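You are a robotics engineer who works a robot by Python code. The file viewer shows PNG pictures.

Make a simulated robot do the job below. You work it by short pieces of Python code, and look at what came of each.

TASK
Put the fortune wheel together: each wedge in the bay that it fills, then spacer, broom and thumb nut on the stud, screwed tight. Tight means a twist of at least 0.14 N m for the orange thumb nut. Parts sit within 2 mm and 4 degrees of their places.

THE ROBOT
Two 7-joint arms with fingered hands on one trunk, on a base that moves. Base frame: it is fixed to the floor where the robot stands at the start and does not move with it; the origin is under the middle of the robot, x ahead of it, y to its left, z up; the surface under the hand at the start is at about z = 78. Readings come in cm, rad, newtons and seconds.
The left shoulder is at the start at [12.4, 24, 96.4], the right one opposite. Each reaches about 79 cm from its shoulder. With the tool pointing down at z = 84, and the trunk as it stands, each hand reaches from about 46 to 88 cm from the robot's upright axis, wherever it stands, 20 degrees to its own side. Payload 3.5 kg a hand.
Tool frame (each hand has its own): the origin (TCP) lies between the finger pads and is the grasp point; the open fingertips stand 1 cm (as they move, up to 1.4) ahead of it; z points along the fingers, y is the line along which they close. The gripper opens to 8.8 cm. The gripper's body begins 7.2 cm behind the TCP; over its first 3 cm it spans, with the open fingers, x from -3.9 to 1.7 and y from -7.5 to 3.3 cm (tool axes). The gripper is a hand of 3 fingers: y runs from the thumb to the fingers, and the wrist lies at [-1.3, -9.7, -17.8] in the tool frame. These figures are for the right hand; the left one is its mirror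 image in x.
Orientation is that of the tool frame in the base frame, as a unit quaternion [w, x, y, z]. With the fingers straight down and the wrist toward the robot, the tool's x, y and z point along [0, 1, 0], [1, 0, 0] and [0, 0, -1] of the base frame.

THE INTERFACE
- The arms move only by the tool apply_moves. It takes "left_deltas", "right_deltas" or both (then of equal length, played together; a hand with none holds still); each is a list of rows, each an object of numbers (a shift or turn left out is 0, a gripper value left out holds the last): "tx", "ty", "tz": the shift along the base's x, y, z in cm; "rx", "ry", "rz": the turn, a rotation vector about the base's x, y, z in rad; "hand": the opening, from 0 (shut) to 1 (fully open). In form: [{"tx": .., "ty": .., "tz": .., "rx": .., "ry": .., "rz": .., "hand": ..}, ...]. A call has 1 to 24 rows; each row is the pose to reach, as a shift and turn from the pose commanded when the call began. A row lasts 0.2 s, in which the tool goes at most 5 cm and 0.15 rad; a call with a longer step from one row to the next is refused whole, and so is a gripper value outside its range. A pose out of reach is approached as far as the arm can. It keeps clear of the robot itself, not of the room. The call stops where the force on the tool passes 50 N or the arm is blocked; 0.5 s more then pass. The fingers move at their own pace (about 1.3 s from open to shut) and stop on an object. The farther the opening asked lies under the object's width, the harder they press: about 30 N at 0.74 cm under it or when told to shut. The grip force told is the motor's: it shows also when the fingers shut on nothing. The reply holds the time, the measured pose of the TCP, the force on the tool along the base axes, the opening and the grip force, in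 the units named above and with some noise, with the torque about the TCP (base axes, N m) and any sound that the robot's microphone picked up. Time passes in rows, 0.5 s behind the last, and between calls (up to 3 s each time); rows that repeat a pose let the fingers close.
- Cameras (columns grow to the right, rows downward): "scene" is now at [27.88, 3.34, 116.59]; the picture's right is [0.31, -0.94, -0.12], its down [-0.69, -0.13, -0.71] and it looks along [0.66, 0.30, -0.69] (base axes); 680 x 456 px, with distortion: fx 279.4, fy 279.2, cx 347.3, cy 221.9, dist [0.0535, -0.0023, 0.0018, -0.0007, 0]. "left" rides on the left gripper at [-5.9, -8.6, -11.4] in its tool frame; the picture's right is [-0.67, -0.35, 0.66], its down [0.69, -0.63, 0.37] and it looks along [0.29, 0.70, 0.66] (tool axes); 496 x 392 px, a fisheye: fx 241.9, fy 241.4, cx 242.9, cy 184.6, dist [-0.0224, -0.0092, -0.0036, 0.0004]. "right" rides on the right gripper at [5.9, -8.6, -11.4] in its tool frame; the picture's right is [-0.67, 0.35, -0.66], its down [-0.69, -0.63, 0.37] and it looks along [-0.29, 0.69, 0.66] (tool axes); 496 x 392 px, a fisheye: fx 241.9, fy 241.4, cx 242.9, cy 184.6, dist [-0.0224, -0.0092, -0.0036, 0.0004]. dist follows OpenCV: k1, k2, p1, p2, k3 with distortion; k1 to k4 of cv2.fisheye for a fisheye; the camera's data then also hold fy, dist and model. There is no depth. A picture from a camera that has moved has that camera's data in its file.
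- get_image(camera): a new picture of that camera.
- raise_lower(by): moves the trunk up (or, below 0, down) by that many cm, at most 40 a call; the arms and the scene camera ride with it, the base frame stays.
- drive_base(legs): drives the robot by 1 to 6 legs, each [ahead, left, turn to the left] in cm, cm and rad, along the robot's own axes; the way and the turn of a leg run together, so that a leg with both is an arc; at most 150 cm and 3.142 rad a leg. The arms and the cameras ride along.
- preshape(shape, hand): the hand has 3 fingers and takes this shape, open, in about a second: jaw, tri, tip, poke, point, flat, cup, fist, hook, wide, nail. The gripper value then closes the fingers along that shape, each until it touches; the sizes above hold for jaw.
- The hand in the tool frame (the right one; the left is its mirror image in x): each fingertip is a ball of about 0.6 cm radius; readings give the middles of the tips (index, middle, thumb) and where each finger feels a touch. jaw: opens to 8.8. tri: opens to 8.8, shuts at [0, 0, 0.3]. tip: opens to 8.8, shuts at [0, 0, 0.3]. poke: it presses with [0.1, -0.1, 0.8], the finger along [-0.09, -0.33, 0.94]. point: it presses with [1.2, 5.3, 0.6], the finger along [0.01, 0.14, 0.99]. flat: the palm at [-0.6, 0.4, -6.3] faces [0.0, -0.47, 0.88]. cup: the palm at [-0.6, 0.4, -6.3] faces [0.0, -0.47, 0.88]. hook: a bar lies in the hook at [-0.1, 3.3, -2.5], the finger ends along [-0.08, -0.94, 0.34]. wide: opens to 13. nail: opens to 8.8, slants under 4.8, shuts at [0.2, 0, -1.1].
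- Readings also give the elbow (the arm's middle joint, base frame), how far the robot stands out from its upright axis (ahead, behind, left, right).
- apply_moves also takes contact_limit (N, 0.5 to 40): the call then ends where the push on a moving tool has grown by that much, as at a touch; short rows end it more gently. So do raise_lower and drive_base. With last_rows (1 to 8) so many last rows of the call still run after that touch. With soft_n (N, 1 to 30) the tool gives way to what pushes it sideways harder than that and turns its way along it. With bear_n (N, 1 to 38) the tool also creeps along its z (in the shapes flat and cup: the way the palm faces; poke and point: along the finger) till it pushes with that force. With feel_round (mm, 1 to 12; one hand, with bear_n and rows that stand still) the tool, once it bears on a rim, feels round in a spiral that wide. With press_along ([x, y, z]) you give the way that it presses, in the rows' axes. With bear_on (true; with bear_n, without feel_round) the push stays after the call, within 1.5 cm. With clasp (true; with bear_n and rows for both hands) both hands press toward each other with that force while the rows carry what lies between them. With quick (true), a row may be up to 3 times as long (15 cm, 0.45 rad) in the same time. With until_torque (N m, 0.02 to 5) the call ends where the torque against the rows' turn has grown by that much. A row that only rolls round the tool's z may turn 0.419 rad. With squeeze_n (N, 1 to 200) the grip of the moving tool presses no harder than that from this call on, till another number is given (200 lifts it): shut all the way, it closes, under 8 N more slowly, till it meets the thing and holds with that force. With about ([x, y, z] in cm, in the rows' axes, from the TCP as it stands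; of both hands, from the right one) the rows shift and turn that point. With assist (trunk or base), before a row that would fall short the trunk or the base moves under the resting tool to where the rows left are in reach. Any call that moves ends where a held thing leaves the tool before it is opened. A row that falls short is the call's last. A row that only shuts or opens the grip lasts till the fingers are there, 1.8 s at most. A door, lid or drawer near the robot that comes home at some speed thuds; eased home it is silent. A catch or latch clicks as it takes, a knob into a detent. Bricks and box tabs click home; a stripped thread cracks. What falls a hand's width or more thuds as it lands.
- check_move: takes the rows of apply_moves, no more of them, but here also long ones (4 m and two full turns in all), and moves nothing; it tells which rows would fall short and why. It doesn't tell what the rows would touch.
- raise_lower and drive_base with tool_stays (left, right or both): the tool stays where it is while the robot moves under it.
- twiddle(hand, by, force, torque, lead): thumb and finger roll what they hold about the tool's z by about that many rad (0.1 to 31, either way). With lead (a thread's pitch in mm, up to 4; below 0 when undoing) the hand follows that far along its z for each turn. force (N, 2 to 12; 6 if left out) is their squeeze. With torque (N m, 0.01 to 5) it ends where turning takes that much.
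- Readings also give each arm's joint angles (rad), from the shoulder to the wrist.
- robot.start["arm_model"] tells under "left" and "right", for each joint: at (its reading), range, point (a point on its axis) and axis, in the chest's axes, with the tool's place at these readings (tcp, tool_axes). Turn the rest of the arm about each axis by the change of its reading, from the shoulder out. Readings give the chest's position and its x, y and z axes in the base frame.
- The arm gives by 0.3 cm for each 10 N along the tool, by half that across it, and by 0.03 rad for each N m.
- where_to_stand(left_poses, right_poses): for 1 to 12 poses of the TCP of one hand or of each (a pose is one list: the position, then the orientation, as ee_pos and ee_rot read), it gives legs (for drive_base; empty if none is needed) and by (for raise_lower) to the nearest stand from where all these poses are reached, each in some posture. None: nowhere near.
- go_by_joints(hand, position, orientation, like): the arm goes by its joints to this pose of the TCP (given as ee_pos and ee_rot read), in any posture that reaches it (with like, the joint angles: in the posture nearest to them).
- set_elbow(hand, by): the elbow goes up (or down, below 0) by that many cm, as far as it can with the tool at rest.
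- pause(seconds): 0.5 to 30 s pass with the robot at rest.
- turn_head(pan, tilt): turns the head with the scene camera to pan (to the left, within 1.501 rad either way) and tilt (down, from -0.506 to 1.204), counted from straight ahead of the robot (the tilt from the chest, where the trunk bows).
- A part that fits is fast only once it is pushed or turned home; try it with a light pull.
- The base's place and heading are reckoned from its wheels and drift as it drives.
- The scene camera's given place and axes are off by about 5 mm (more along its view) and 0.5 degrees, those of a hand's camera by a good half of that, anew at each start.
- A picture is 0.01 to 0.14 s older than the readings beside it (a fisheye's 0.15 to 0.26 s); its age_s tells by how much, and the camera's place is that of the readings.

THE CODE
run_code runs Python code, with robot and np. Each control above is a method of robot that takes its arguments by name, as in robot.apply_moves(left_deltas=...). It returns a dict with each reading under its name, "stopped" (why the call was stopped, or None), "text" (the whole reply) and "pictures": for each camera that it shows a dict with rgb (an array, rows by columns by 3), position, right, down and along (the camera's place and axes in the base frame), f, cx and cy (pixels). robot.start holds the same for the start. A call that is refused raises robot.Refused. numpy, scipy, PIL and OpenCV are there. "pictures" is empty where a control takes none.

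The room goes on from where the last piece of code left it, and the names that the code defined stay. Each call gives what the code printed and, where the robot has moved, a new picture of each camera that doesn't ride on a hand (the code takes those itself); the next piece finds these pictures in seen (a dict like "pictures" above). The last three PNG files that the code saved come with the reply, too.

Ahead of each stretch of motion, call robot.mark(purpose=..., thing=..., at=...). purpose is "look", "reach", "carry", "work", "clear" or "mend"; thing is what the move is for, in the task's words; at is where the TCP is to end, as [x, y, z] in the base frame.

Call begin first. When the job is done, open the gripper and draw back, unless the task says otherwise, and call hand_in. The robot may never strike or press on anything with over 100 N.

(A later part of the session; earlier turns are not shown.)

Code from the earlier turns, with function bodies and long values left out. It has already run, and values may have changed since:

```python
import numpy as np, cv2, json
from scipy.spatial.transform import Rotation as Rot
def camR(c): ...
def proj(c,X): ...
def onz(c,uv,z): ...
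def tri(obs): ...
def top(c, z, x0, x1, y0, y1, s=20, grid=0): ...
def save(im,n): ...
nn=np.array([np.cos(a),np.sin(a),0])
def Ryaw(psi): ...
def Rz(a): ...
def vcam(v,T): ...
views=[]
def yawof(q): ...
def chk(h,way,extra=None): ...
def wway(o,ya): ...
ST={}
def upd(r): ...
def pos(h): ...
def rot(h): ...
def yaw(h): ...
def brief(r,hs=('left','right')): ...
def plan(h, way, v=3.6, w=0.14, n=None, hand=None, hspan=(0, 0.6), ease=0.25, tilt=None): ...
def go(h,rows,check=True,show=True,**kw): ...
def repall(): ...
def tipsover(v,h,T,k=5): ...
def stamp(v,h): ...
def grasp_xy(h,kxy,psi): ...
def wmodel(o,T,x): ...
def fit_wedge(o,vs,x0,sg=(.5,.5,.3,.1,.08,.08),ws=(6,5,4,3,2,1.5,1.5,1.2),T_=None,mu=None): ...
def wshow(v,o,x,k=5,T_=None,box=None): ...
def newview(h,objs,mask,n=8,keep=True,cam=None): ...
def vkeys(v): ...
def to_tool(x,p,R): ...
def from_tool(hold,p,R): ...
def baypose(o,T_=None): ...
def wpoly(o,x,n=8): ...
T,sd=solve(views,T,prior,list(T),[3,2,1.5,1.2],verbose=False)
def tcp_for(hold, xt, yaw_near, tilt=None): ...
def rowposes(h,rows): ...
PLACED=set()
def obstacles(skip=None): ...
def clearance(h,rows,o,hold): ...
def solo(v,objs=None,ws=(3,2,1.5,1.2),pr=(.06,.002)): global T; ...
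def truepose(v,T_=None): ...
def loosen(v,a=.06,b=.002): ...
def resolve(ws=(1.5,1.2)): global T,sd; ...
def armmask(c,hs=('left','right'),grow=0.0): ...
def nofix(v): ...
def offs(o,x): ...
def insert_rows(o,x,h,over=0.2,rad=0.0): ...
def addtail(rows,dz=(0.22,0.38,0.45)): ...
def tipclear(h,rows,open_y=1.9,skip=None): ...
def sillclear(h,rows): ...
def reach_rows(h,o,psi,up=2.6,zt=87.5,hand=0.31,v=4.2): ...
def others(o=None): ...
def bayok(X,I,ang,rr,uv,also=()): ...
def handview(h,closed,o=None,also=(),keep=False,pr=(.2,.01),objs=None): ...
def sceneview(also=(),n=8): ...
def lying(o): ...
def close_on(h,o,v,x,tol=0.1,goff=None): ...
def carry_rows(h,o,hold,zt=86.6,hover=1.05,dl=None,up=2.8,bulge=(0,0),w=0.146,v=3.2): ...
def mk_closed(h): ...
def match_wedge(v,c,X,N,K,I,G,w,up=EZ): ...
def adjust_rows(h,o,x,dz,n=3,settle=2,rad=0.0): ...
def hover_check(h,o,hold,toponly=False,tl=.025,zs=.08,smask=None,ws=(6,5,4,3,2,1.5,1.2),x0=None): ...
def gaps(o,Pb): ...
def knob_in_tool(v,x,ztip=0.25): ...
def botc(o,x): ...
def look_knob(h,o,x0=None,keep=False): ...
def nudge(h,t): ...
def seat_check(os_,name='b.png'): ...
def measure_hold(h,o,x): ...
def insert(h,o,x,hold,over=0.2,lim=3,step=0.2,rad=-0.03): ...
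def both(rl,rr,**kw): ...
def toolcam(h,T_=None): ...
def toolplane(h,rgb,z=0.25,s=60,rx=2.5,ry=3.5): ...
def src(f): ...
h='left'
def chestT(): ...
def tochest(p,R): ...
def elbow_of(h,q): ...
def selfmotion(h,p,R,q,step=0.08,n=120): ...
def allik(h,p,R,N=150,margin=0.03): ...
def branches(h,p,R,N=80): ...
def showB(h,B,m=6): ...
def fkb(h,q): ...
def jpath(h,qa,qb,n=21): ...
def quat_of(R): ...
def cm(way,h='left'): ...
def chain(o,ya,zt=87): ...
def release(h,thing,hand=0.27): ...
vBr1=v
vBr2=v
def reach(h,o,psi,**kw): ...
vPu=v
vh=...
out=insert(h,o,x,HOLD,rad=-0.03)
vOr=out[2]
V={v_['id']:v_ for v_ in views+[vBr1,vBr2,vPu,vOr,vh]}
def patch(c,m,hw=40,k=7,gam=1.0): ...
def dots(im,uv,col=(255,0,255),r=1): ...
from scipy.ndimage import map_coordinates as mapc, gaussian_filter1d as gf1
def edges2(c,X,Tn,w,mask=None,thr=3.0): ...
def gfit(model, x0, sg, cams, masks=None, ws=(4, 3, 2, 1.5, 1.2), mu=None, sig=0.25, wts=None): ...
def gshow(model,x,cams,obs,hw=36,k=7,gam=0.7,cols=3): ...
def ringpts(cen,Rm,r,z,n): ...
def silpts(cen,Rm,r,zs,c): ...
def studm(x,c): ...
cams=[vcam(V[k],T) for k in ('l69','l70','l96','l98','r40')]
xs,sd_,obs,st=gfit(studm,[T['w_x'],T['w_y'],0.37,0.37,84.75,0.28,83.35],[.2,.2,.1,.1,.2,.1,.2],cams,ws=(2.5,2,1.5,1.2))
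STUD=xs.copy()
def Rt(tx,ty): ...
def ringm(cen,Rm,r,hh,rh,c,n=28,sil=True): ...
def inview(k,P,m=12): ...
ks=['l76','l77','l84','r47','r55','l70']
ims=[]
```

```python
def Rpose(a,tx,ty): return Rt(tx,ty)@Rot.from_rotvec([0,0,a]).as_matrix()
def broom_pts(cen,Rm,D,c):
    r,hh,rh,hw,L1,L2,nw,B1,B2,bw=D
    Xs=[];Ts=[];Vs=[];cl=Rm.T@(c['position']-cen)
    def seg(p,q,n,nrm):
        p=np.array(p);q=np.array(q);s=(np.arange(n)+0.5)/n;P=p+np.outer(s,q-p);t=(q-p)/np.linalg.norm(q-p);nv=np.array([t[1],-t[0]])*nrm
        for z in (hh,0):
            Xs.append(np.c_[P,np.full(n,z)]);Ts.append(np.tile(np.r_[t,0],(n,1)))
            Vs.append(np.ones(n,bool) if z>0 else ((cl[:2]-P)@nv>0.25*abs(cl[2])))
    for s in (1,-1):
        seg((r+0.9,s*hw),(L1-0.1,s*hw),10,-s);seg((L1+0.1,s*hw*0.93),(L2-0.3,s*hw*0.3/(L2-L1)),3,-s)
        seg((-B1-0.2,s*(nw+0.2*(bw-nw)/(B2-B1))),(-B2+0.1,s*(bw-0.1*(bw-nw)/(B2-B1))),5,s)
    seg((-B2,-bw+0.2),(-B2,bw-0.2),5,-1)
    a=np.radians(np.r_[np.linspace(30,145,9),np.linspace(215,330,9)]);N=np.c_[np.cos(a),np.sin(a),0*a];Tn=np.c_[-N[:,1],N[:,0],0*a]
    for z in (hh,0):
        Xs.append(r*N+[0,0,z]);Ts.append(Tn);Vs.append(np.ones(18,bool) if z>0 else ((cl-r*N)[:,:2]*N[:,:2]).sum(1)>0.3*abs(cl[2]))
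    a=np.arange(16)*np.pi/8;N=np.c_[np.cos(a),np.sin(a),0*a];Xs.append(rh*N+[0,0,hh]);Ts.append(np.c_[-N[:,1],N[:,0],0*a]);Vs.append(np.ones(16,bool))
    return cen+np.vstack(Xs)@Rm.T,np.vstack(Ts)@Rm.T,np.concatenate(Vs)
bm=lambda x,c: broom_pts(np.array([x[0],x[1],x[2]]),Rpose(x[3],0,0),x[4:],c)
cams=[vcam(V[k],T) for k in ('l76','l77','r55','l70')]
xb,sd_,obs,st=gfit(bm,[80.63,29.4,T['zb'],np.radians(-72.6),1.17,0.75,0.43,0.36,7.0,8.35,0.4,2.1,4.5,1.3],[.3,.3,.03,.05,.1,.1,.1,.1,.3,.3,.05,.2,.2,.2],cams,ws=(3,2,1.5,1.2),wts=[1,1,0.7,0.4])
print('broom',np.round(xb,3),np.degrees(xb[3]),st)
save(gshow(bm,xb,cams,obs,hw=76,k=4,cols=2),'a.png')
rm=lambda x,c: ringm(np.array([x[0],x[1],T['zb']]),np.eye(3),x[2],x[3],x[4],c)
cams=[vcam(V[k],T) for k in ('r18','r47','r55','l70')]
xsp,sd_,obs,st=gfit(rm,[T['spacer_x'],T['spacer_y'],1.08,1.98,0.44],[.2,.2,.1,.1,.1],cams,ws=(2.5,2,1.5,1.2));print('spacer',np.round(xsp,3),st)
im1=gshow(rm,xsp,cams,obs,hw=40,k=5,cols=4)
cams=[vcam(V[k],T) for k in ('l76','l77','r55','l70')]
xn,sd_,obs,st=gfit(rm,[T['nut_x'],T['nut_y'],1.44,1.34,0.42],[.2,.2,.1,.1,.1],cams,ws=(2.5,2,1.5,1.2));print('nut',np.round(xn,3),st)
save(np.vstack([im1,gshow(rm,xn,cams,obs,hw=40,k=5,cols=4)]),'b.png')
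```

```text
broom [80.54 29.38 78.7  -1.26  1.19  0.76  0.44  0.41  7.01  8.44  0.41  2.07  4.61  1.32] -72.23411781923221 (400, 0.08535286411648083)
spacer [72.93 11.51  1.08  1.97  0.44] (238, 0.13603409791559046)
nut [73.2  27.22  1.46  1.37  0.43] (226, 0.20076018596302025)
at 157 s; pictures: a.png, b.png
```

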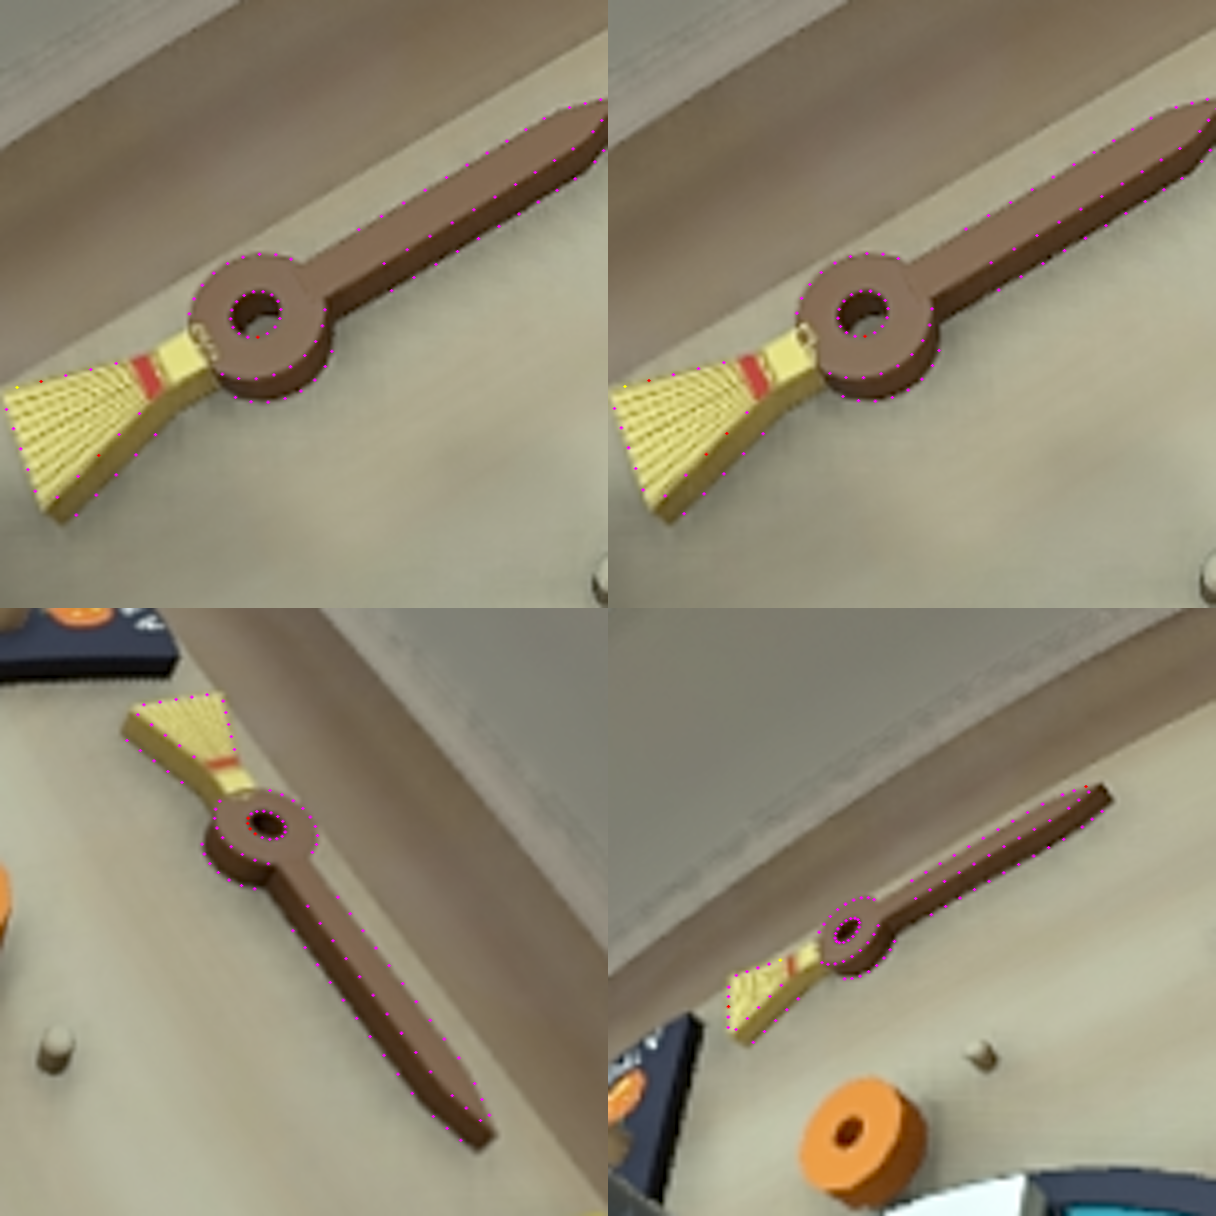

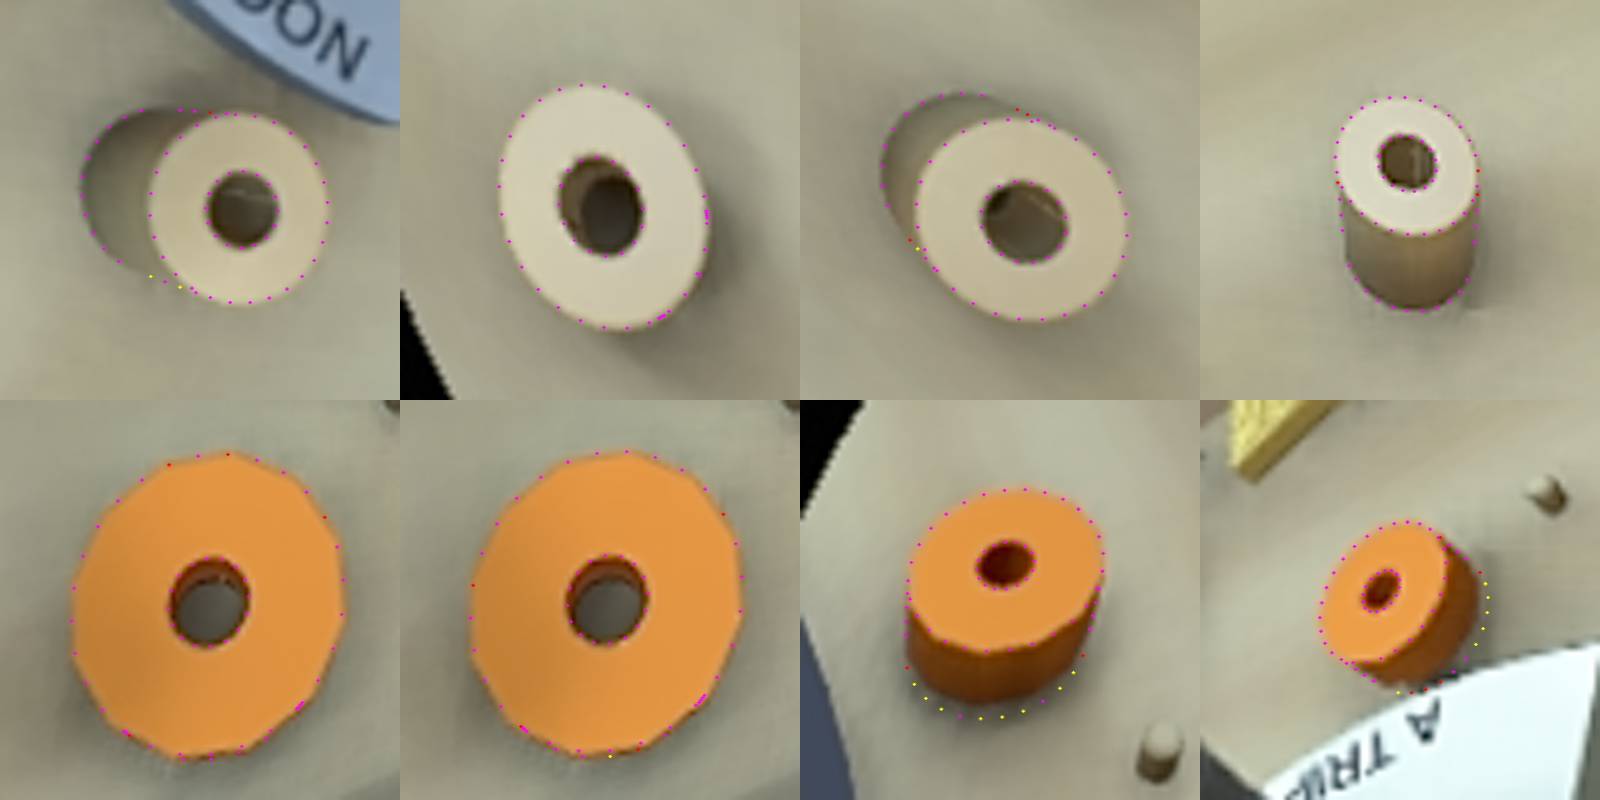

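```python
rm2=lambda x,c: ringm(np.array([x[0],x[1],x[5]]),np.eye(3),x[2],x[3]-x[5],x[4],c)
ks=('l76','r55','l70','l84','l96','l98','r6','l65')
cams=[vcam(V[k],T) for k in ks]
xn,sd_,obs,st=gfit(rm2,[73.2,27.22,1.46,T['zb']+1.37,0.43,T['zb']+0.3],[.2,.2,.1,.1,.1,.3],cams,ws=(2.5,2,1.5,1.2),wts=[1,1,.7,.6,.6,.6,.4,.4]);print('nut',np.round(xn,3),xn[3]-T['zb'],xn[5]-T['zb'],st)
ims=[]
for c in cams:
    P=np.array([xn[0],xn[1],79.4]);d=np.linalg.norm(c['position']-P);hw=int(round(242*2.6/d));im,f=patch(c,proj(c,P),hw,int(400/(2*hw))+1,0.55);ims.append(cv2.resize(im,(400,400)))
save(np.vstack([np.hstack(ims[:4]),np.hstack(ims[4:])]),'a.png')
```

```text
nut [73.21 27.22  1.46 80.08  0.43 78.98] 1.3604766344663943 0.2692498390980518 (480, 0.10081238462193713)
at 157 s; pictures: a.png
```

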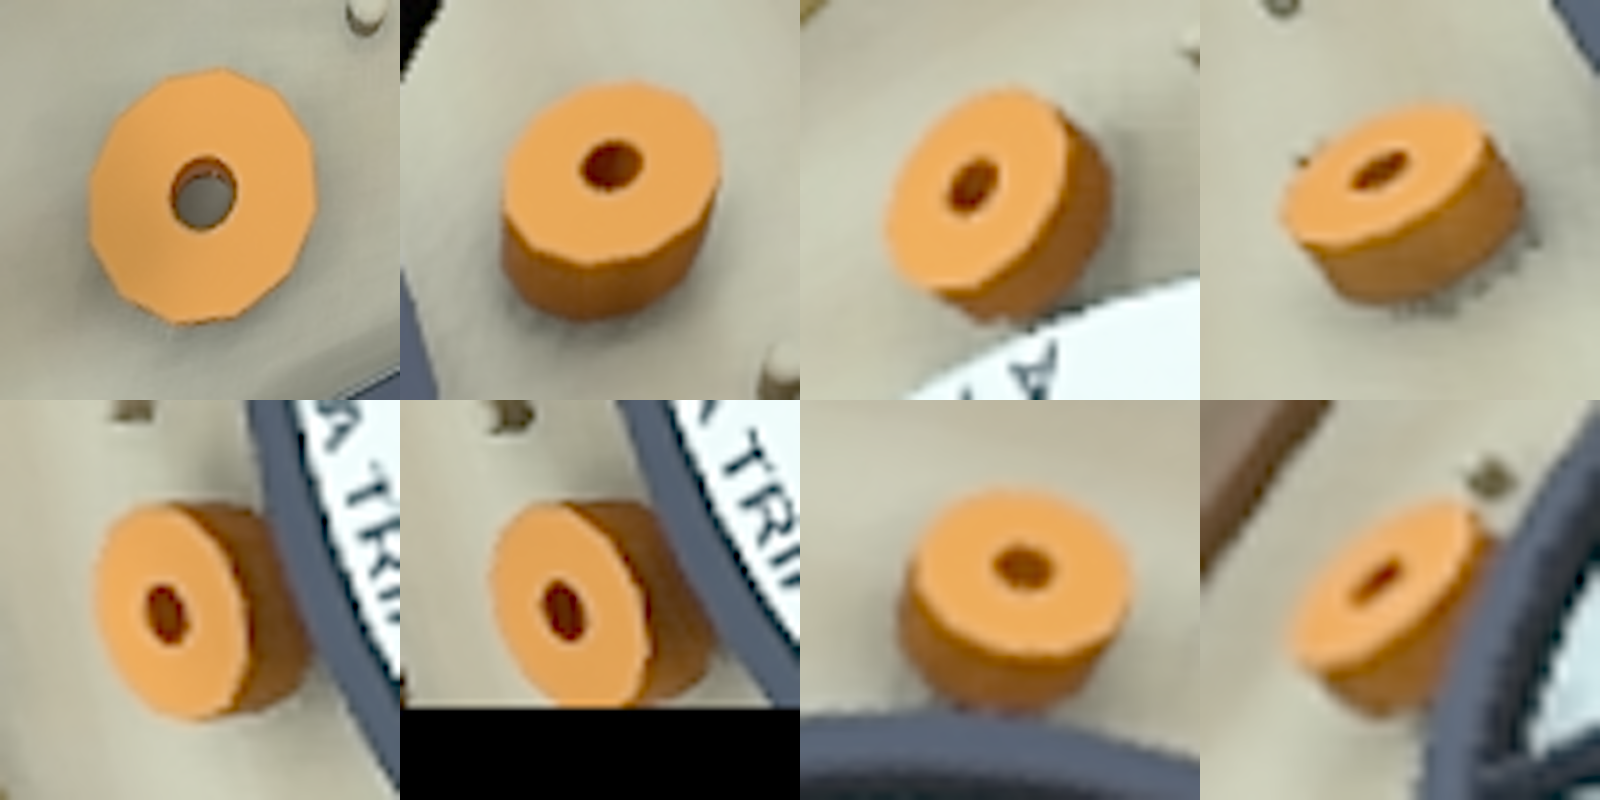

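```python
SP=xsp.copy();BR=xb.copy();NU=xn.copy();SX=np.array([STUD[0],STUD[1]])
up0=[(pos('left')+[0,0,3],yaw('left'))]
for ya in (-75,-65,-55,-45,-30):
    print('spacer',ya,cm(up0+[([SP[0],SP[1],84],ya),([SP[0],SP[1],80.3],ya),([SP[0],SP[1],85],ya),([*SX,88],-75),([*SX,82.3],-75),([*SX,88],-75)])[:150])
pre=up0+[([SP[0],SP[1],84],-55),([*SX,88],-75)]
for ya in (-10,5,18,35,50):
    print('broom',ya,cm(pre+[([BR[0],BR[1],85],ya),([BR[0],BR[1],78.6],ya),([BR[0],BR[1],84],ya),([*SX,88],70),([*SX,83],70),([*SX,88],70),([NU[0],NU[1],84],60),([NU[0],NU[1],79.9],60),([*SX,88],70),([*SX,84.5],70)])[:150])
print('ring n',np.r_[BR[:2]]@nn[:2],'board back edge n',np.array([T['b_x'],T['b_y']])@nn[:2]+T['b_a'],nn,np.degrees(T['b_r']))
```

```text
spacer -75 left hand would fall short: row 4 (row 4: the arm is stretched; short by 2.4 cm and 0.0 rad; another posture of the arm reaches the last pose; with as
spacer -65 every row is in reach
spacer -55 every row is in reach
spacer -45 every row is in reach
spacer -30 every row is in reach
broom -10 every row is in reach
broom 5 every row is in reach
broom 18 every row is in reach
broom 35 every row is in reach
broom 50 left hand would fall short: row 4, 5, 6 (row 4: the arm is stretched; short by 1.0 cm and 0.105 rad; another posture of the arm reaches the last pose;
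ring n 85.6379479030559 board back edge n 87.6656118058007 [0.95 0.3  0.  ] 17.660688450295073
at 157 s; pictures: scene
```

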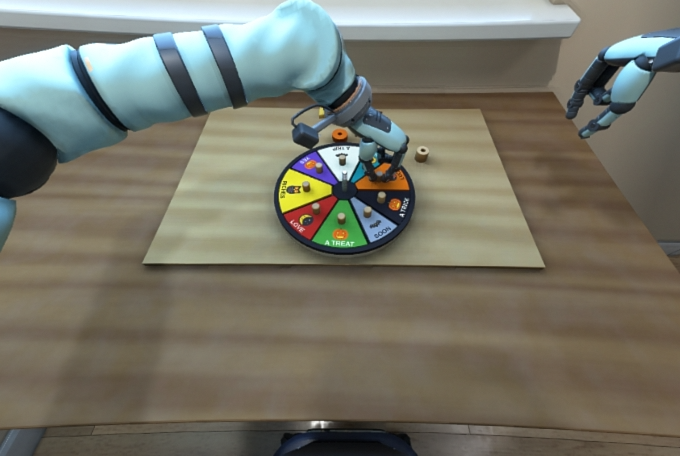

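```python
ok=release(h,'orange wedge',0.28)
if ST['left_grip_width']>1.8:
    psi=-52;g=np.r_[SP[:2],T['zb']+1.72]-Ryaw(np.radians(psi))@np.array([-0.03,0,0])
    pA=pos(h);yA=yaw(h)
    way=[(pA+[0,0,2.3],yA),(np.r_[(pA[:2]+g[:2])/2,85.0],(yA+psi)/2),(g+[0,0,2.4],psi),(g+[0,0,0.45],psi)]
    rows=addtail(plan(h,way,v=3.0,hand=(0.28,0.41),hspan=(0.25,0.6)))
    print(len(rows),tipclear(h,rows,open_y=2.4),sillclear(h,rows),[rw.get('hand') for rw in rows])
    robot.mark(purpose='reach',thing='spacer',at=np.round(g,2).tolist())
    r=go(h,rows)
    vh=handview(h,False,'spacer');c=vcam(vh,T)
    rmf=lambda x,c: ringm(np.array([x[0],x[1],T['zb']]),np.eye(3),SP[2],SP[3],SP[4],c)
    xx,sd_,obs,st=gfit(rmf,SP[:2],[.3,.3],[c],ws=(4,3,2,1.5,1.2));p_,R_=truepose(vh)
    print(xx,SP[:2],st,'in tool',R_.T@(np.r_[xx,T['zb']]-p_))
    save(gshow(rmf,xx,[c],obs,hw=60,k=8),'a.png')
```

```text
opened 2.4 [[-0.05, 1.99, 0.38], [0.73, -0.31, -4.01], [0.01, -1.91, 0.27]] ['left_touch: [[-0.19, 2.2, 1.13], -, -]'] None
11 [(0.5, 'spacer'), (1.1, 'orange'), (1.2, 'stud')] 76.6 [0.28, 0.28, 0.3264, 0.3729, 0.41, 0.41, 0.41, 0.41, 0.41, 0.41, 0.41]
t 160.8 stopped: None
left [73.06, 11.54, 80.36] yaw -52.44 zaxis [-1.0, 2.0] F [-1.0, 0.0, -0.1] M [-0.02, 0.02, 0.03] w 3.37 gf 0.0
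   tips [[-0.04, 2.41, 0.25], [0.73, -0.31, -4.01], [-0.01, -2.38, 0.4]] q [1.977, 0.337, -1.368, 0.881, 2.126, -1.065, -0.054] elbow [43.09, 34.86, 99.57]
   > left joints allow a turn about the tool's z of: [0.349, -1.047]
   base [6.7, 4.12, 0.312] chest [14.71, 6.66, 98.36]
l100 view fix [ 0.06  0.14 -0.04  0.1  -0.19 -0.28] n 59 med 0.07
   hand at picture minus reading [-0.03  0.12 -0.05]
[72.95 11.49] [72.93 11.51] (63, 0.3222468868180588) in tool [-0.17  0.09  1.6 ]
at 161 s; pictures: scene, a.png
```

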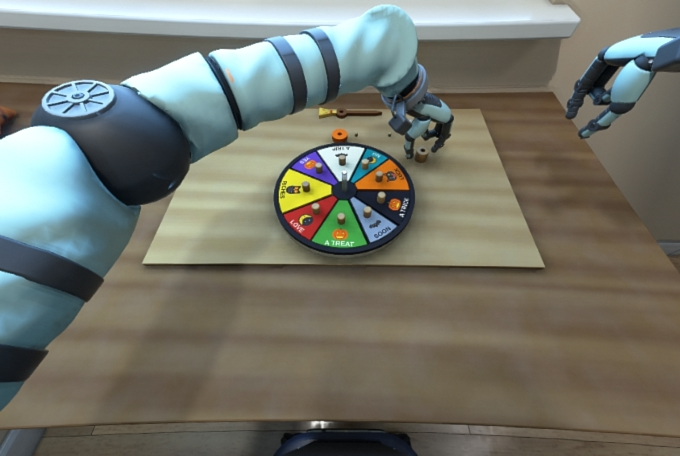

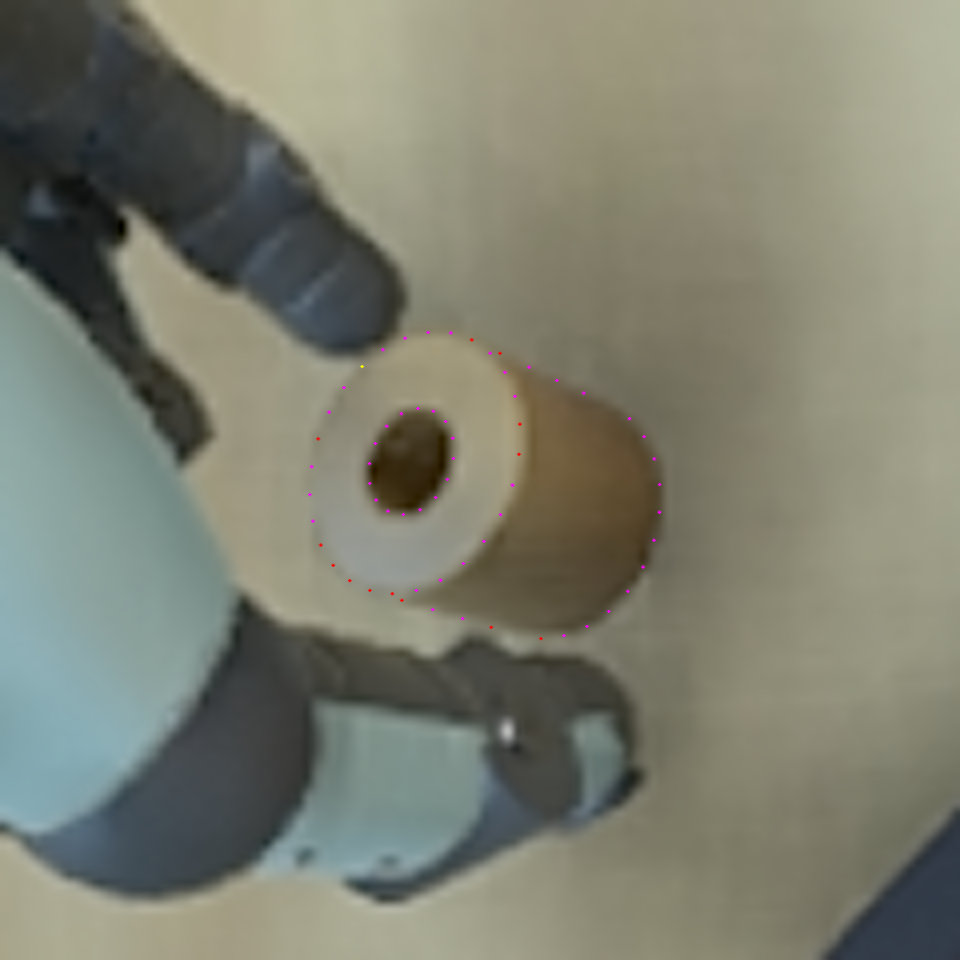

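```python
d=rot(h)@np.array([-0.13,0.05,0.0])
D=dict(tx=float(d[0]),ty=float(d[1]),tz=float(d[2]))
robot.mark(purpose='reach',thing='spacer',at=(pos(h)+d).round(2).tolist())
r=go(h,[D,dict(D,hand=0.0)],squeeze_n=8)
vh=handview(h,True,'spacer');c=vcam(vh,T)
def fingmask(c,thr=None):
    im=np.asarray(c['rgb'],np.float32);m=((im[...,0]-im[...,2])<6)
    return cv2.dilate(cv2.morphologyEx(m.astype(np.uint8),cv2.MORPH_OPEN,np.ones((2,2),np.uint8)),np.ones((3,3),np.uint8))
spm=lambda x,c: ringm(np.array(x[:3]),Rt(x[3],x[4]),SP[2],SP[3],SP[4],c)
xx,sd_,obs,st=gfit(spm,[*xx,T['zb'],0,0],[.3,.3,.03,.03,.03],[c],ws=(4,3,2,1.5,1.2));p_,R_=truepose(vh)
HS=(R_.T@(xx[:3]-p_),R_.T@Rt(*xx[3:])[:,2]);print(xx,np.degrees(xx[3:]),st,'in tool',HS)
save(gshow(spm,xx,[c],obs,hw=60,k=8),'a.png')
```

```text
t 162.4 stopped: None
left [72.99, 11.35, 80.55] yaw -52.44 zaxis [-1.0, 2.0] F [0.6, 0.1, 0.4] M [0.04, -0.02, -0.02] w 1.7 gf 7.5
   tips [[-0.02, 1.48, 0.33], [0.67, -0.32, -4.44], [0.0, -1.36, 0.18]] q [1.979, 0.337, -1.37, 0.887, 2.124, -1.063, -0.049] elbow [43.09, 34.86, 99.57]
   > left_touch: [[-0.01, 1.06, 0.36], -, [0.09, -1.05, 0.23]]
   > left joints allow a turn about the tool's z of: [0.349, -1.047]
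   base [6.7, 4.12, 0.312] chest [14.71, 6.67, 98.36]
l101 view fix [ 0.1  -0.03  0.06 -0.09 -0.06 -0.19] n 58 med 0.07
   hand at picture minus reading [-0.04 -0.05 -0.09]
[73.14 11.34 78.72 -0.06 -0.04] [-3.66 -2.04] (43, 0.30028753581149426) in tool (array([0.17, 0.08, 1.74]), array([ 0.01, -0.07, -1.  ]))
at 162 s; pictures: scene, a.png
```

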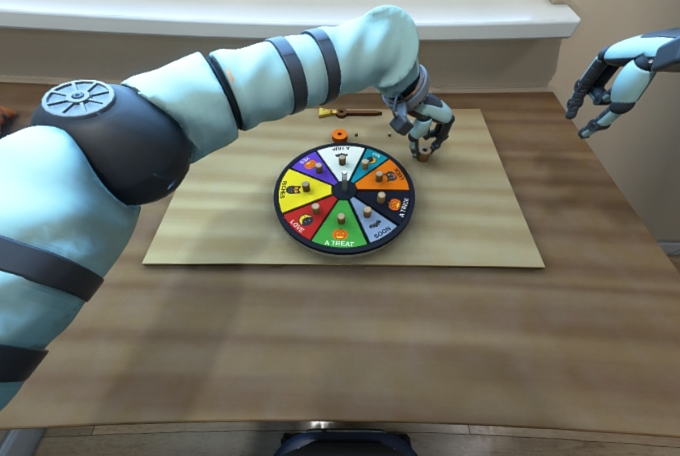

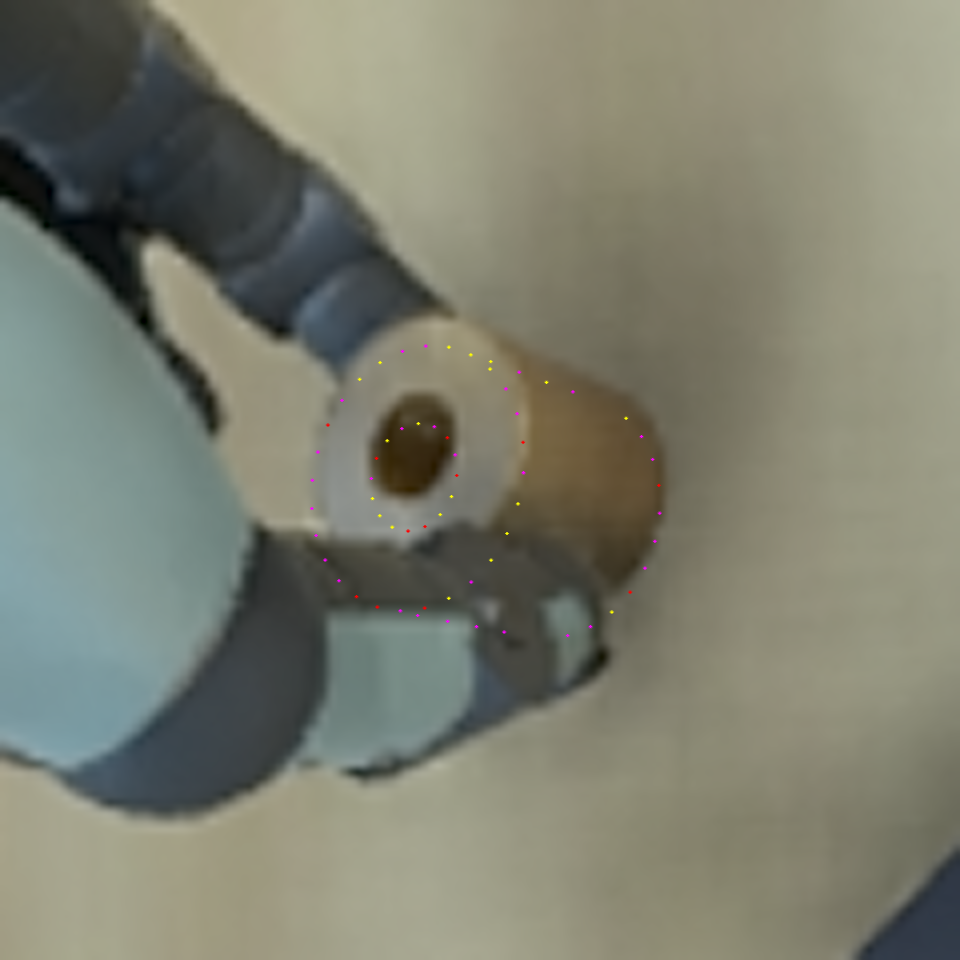

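```python
def patch_origin(model,x,c,obs,hw):
    uv=proj(c,model(x,c)[0]);vis=obs[3];m=(uv[vis].min(0)+uv[vis].max(0))/2;return np.array([int(m[0])-hw,int(m[1])-hw])
O=patch_origin(spm,xx,c,obs[0],60);toim=lambda p:(np.array(p,float)+0.5)/8-0.5+O
def polymask(polys,shape=(392,496)):
    m=np.zeros(shape,np.uint8)
    for P in polys: cv2.fillPoly(m,[np.round(np.array(P)*8).astype(np.int32)],1,cv2.LINE_8,3)
    return m
MSP=polymask([toim([(0,150),(120,280),(260,515),(400,525),(460,505),(540,525),(610,570),(630,670),(380,800),(150,840),(0,790)])])
P=onz(c,toim((413,445)),T['zb']+SP[3]);print(P)
xx,sd_,obs,st=gfit(spm,[P[0],P[1],T['zb'],0,0],[.3,.3,.1,.03,.03],[c],masks=[MSP],ws=(2.5,2,1.5,1.2))
HS=(R_.T@(xx[:3]-p_),R_.T@Rt(*xx[3:])[:,2]);print(xx,np.degrees(xx[3:]),sd_,st,'in tool',HS)
save(gshow(spm,xx,[c],obs,hw=60,k=8),'a.png')
```

```text
[73.11 11.2  80.69]
[72.95 11.24 78.9  -0.02  0.  ] [-0.88  0.1 ] [0.04 0.02 0.05 0.01 0.01] (47, 0.1948698407879623) in tool (array([-0.04,  0.05,  1.56]), array([ 0.01, -0.01, -1.  ]))
at 162 s; pictures: a.png
```

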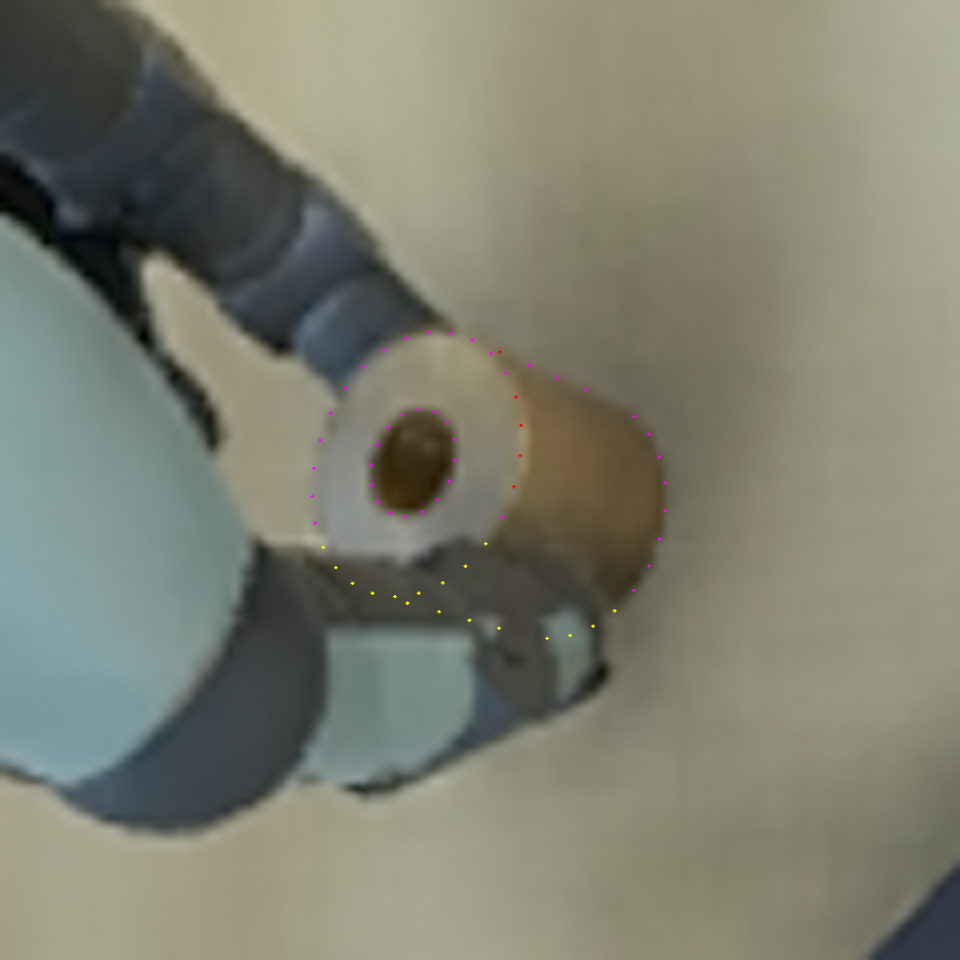

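```python
HS=(np.array([-0.02,0.06,1.63]),np.array([0,0,-1.0]))
psi=-75;g=np.r_[SX,STUD[4]+0.5]-Ryaw(np.radians(psi))@HS[0]
pA=pos(h);yA=yaw(h)
way=[(pA+[0,0,2.0],yA),(np.r_[pA[:2]+(g[:2]-pA[:2])*0.45,86.6],yA+(psi-yA)*0.55),(np.r_[pA[:2]+(g[:2]-pA[:2])*0.85,g[2]+0.9],yA+(psi-yA)*0.93),(g+[0,0,0.45],psi)]
rows=addtail(plan(h,way,v=3.0))
for p,R in rowposes(h,rows): b=p+R@HS[0];print(np.round(b,1),round(float(np.hypot(*(b[:2]-SX))),1))
robot.mark(purpose='carry',thing='spacer',at=np.round(g,2).tolist())
r=go(h,rows)
PLACED.add('spacer')
vh=handview(h,True,'spacer');vs=sceneview()
ch,cs=vcam(vh,T),vcam(vs,T);p_,R_=truepose(vh);b=p_+R_@HS[0];print(b,b[:2]-SX)
i1,f1=patch(ch,proj(ch,b),60,7,0.7);i2,f2=patch(cs,proj(cs,b),30,14,0.7)
for im,f,c in ((i1,f1,ch),(i2,f2,cs)):
    X,_,vis=spm([*b,0,0],c);dots(im,f(proj(c,X[vis])));X,_,vis=studm(STUD,c);dots(im,f(proj(c,X[vis])),(0,255,0))
save(np.hstack([i1,i2]),'a.png')
```

```text
[73.  11.3 78.9] 16.8
[73.  11.3 79.8] 16.8
[72.9 11.4 81.6] 16.6
[71.2 12.7 83.2] 14.5
[69.3 14.3 84.2] 12.0
[67.2 16.  84.9] 9.4
[65.2 17.6 85.6] 6.8
[63.1 19.3 86.1] 4.1
[61.5 20.6 86.2] 2.0
[60.5 21.4 85.9] 0.7
[60.  21.8 85.7] 0.0
[60.  21.8 85.5] 0.0
[60.  21.8 85.3] 0.0
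[60.  21.8 85.3] 0.0
t 165.1 stopped: None
left [60.08, 22.13, 86.73] yaw -74.60 zaxis [2.0, -2.0] F [-0.3, -0.2, 0.0] M [-0.01, -0.02, -0.01] w 1.7 gf 7.9
   tips [[-0.02, 1.48, 0.33], [0.69, -0.3, -4.89], [-0.01, -1.36, 0.16]] q [1.904, 0.897, -1.234, 1.578, 2.374, -1.276, -0.227] elbow [36.19, 49.96, 102.67]
   > left_touch: [[-0.06, 1.07, 0.29], -, [0.18, -1.01, 0.2]]
   > left joints allow a turn about the tool's z of: [0.873, -2.967]
   base [6.7, 4.12, 0.312] chest [14.65, 6.72, 98.41]
l102 view fix [ 0.05  0.06 -0.02 -0.21 -0.22 -0.01] n 183 med 0.14
   hand at picture minus reading [ 0.03  0.09 -0.03]
s103 view fix [ 0.01  0.01 -0.02 -0.    0.05  0.  ] n 180 med 0.09
[60.11 22.16 85.07] [0.15 0.31]
at 165 s; pictures: scene, a.png
```

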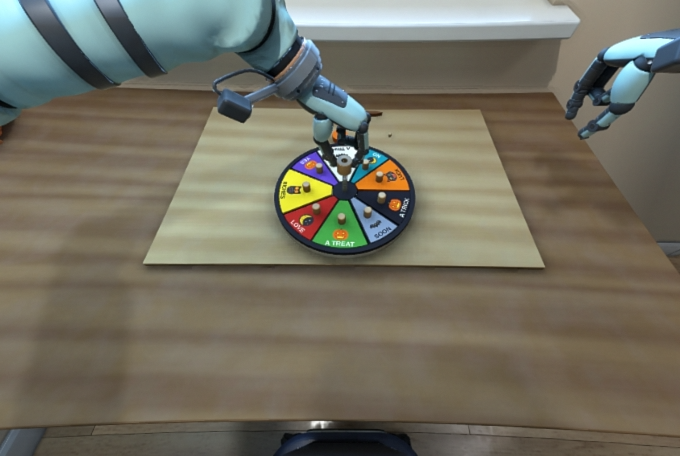

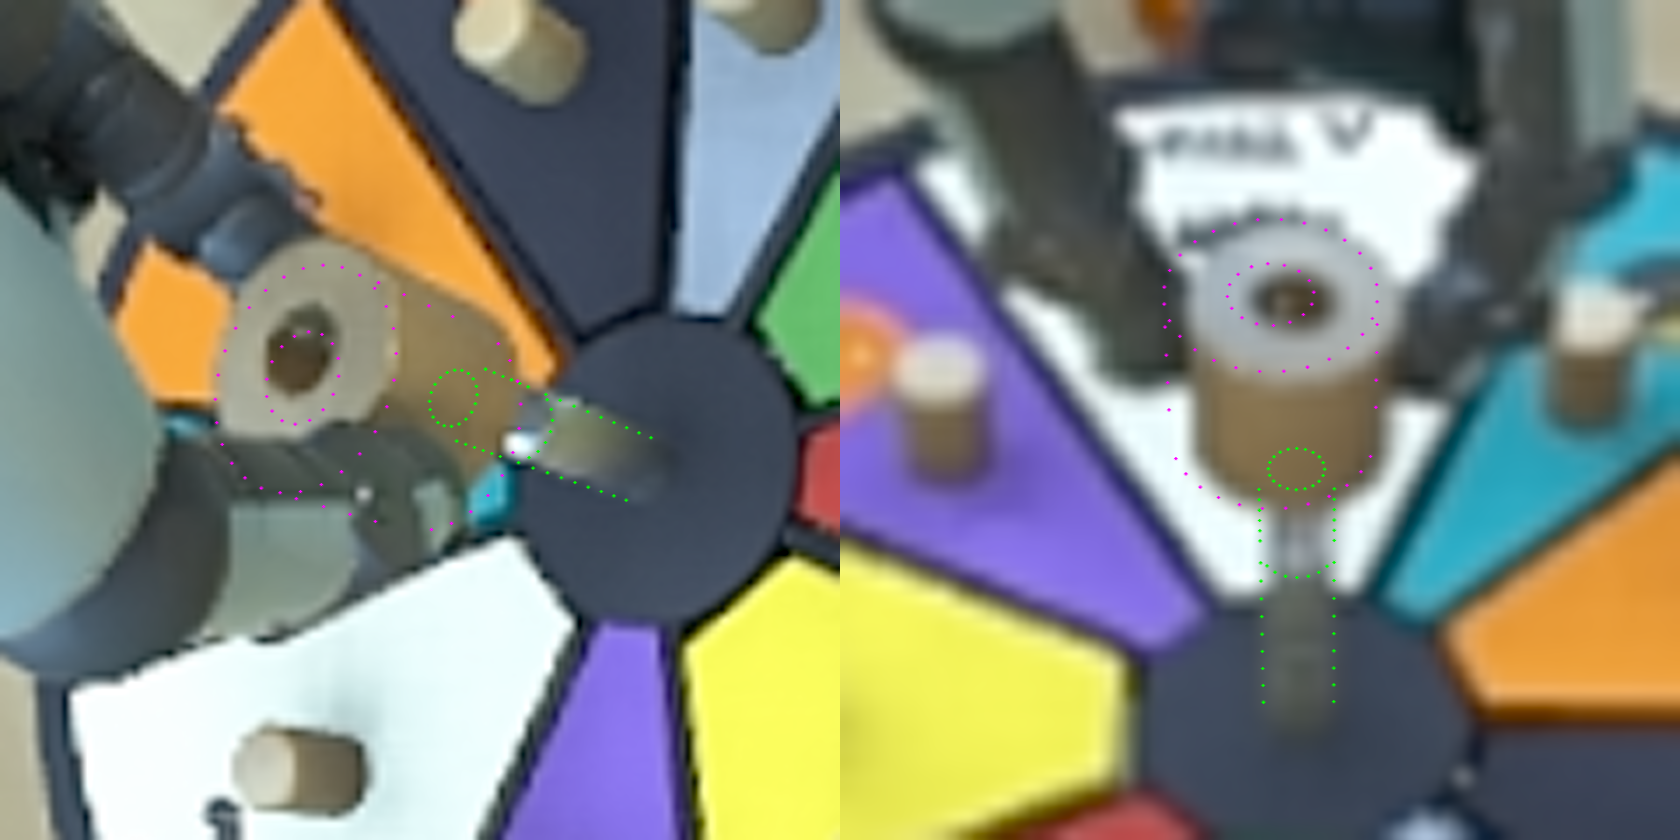

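```python
def inv(f):
    o=f((0,0));k=f((1,0))[0]-o[0];return lambda p:(np.array(p,float)-o)/k
def toolpose(c,h='left'):
    t=toolcam(h);R=camR(c).T@camR(t);return c['position']-R@t['position'],R
def hullmask(c,X,grow=2):
    m=np.zeros(np.shape(c['rgb'])[:2],np.uint8);P=cv2.convexHull(np.round(proj(c,X)*8).astype(np.int32));cv2.fillPoly(m,[P],1,cv2.LINE_8,3)
    return cv2.dilate(m,np.ones((2*grow+1,2*grow+1),np.uint8)) if grow else m
def cylX(cen,Rm,r,hh): return np.vstack([ringpts(cen,Rm,r,z,24)[0] for z in (0,hh)])
def studfix(c,mask,show=False,zmin=None):
    def m_(x,c):
        X,Tn,vis=studm(np.r_[x,STUD[2:]],c)
        if zmin is not None: vis=vis&(X[:,2]>zmin)
        return X,Tn,vis
    x,sd,obs,st=gfit(m_,SX,[.06,.06],[c],masks=[mask],ws=(2,1.5,1.2))
    c2=dict(c);c2['position']=c['position']-np.r_[x-SX,0];print('  stud shift',np.round(x-SX,3),np.round(sd,3),st)
    return c2
P,e=tri([(ch,inv(f1)((300,350))),(cs,inv(f2)((1292-840,298)))]);print(P,e)
b0=P-[0,0,SP[3]]
ch2=studfix(ch,hullmask(ch,cylX(b0,np.eye(3),SP[2],SP[3]))|MSP);cs2=studfix(cs,hullmask(cs,cylX(b0,np.eye(3),SP[2],SP[3]),1))
for cams in ([ch,cs],[ch2,cs2]):
    xx,sd_,obs,st=gfit(spm,[*b0,0,0],[.3,.3,.2,.05,.05],cams,masks=[MSP,None],ws=(2.5,2,1.5,1.2))
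    print('bottom offset',np.round(xx[:2]-SX,3),'gap %.2f'%(xx[2]-STUD[4]),'tilt',np.round(np.degrees(xx[3:]),1),np.round(sd_,3),st)
p_,R_=toolpose(ch);print('tool by cam',p_,'reading',pos(h),'in tool',R_.T@(xx[:3]-p_))
save(gshow(spm,xx,cams,obs,hw=48,k=8),'a.png')
```

```text
[60.05 21.91 87.1 ] [[-0.2, -0.0], [-0.0, 0.1]]
  stud shift [-0.04 -0.03] [0.01 0.01] (26, 0.29543876206828457)
  stud shift [0.03 0.01] [0.03 0.02] (27, 0.09490298716088327)
bottom offset [0.1  0.09] gap 0.32 tilt [ 1.  -0.8] [0.01 0.02 0.01 0.01 0.01] (110, 0.2029128452296443)
bottom offset [0.16 0.1 ] gap 0.27 tilt [ 1.1 -1. ] [0.01 0.02 0.01 0.01 0.01] (108, 0.18288343796936246)
tool by cam [60.1  22.08 86.8 ] reading [60.08 22.13 86.73] in tool [-0.02  0.14  1.75]
at 165 s; pictures: a.png
```

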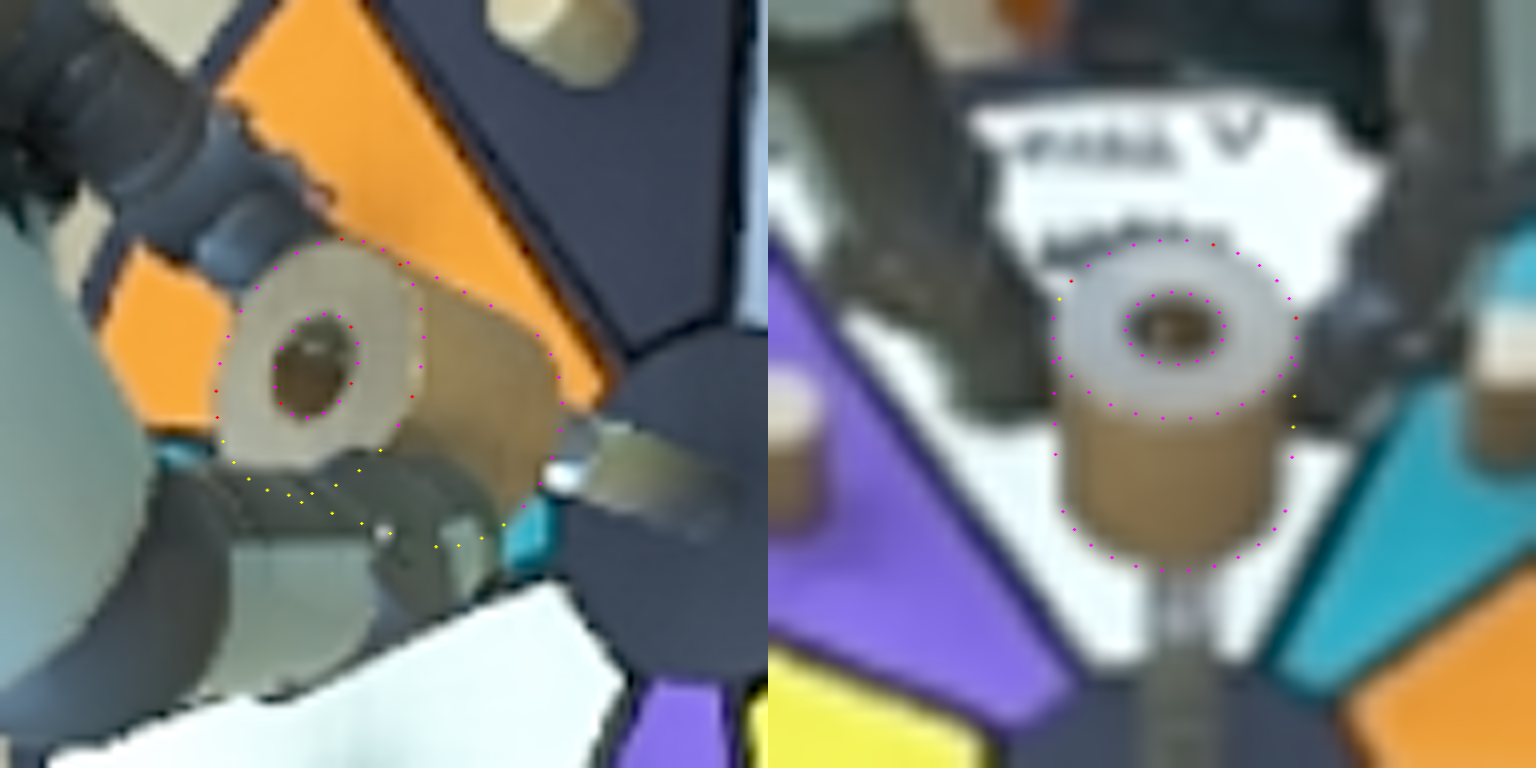

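```python
dx,dy=-0.125,-0.09
zs=[0,-0.06,-0.18,-0.32,-0.46,-0.62,-0.85,-1.2,-1.65,-2.15,-2.65,-3.15,-3.6,-3.95,-4.2,-4.38,-4.55]
rows=[dict(tx=dx*min(1,(i+1)/2),ty=dy*min(1,(i+1)/2),tz=z) for i,z in enumerate(zs)]
z0=pos(h)[2]
robot.mark(purpose='carry',thing='spacer',at=np.round(pos(h)+[dx,dy,-4.37],2).tolist())
r=go(h,rows,contact_limit=3)
print('down',z0-pos(h)[2])
HS=(R_.T@(xx[:3]-p_),R_.T@Rt(*xx[3:])[:,2])
def look_round(model,HSx,mask,hw=48,sg=(.15,.15,.15,.05,.05),o='spacer',ws=(2.5,2,1.5,1.2),smask=None):
    vh=handview(h,True,o);vs=sceneview();ch,cs=vcam(vh,T),vcam(vs,T);p_,R_=toolpose(ch);b=p_+R_@HSx[0];ax=R_@HSx[1]
    x0=[*b,-ax[1],ax[0]]
    xx,sd_,obs,st=gfit(model,x0,sg,[ch,cs],masks=[mask,smask],ws=ws)
    print('by hold',np.round(b[:2]-SX,3),'z %.2f'%b[2],'| fit offset',np.round(xx[:2]-SX,3),'z %.2f'%xx[2],'tilt',np.round(np.degrees(xx[3:5]),1),st,'in tool',np.round(R_.T@(xx[:3]-p_),2))
    save(gshow(model,xx,[ch,cs],obs,hw=hw,k=8),'a.png')
    return xx,ch,cs
xx,ch,cs=look_round(spm,HS,MSP)
print('hub top',T['zf']+T['hhub'])
```

```text
t 167.8 stopped: stopped in row 11 (left hand): the force on the tool changed by as much as was asked; the commanded pose now lies on the row's line, as far along as the tool got
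left [59.82, 22.0, 85.12] yaw -74.60 zaxis [2.0, -2.0] F [-0.4, -0.6, -0.8] M [-0.01, 0.03, -0.03] w 1.69 gf 7.9
   tips [[-0.02, 1.48, 0.33], [0.69, -0.3, -4.89], [-0.01, -1.36, 0.16]] q [1.871, 0.895, -1.236, 1.597, 2.337, -1.248, -0.232] elbow [36.12, 50.29, 101.52]
   > left_touch: [[0.08, 1.2, 0.3], -, [0.11, -0.92, 0.09]]
   > left joints allow a turn about the tool's z of: [0.873, -2.967]
   > stopped in row 11 (left hand): the force on the tool changed by as much as was asked; the commanded pose now lies on the row's line, as far along as the tool got
   base [6.7, 4.12, 0.312] chest [14.65, 6.71, 98.41]
down 1.6099999999999994
l104 view fix [ 0.04  0.04  0.14  0.07 -0.13 -0.1 ] n 178 med 0.14
   hand at picture minus reading [ 0.07 -0.06 -0.12]
s105 view fix [ 0.02  0.01 -0.02  0.    0.06  0.01] n 179 med 0.08
by hold [ 0.04 -0.04] z 83.38 | fit offset [-0.05  0.01] z 83.53 tilt [ 1.1 -2. ] (111, 0.1747308781999599) in tool [-0.09  0.07  1.6 ]
hub top 80.70500396789987
at 168 s; pictures: scene, a.png
```

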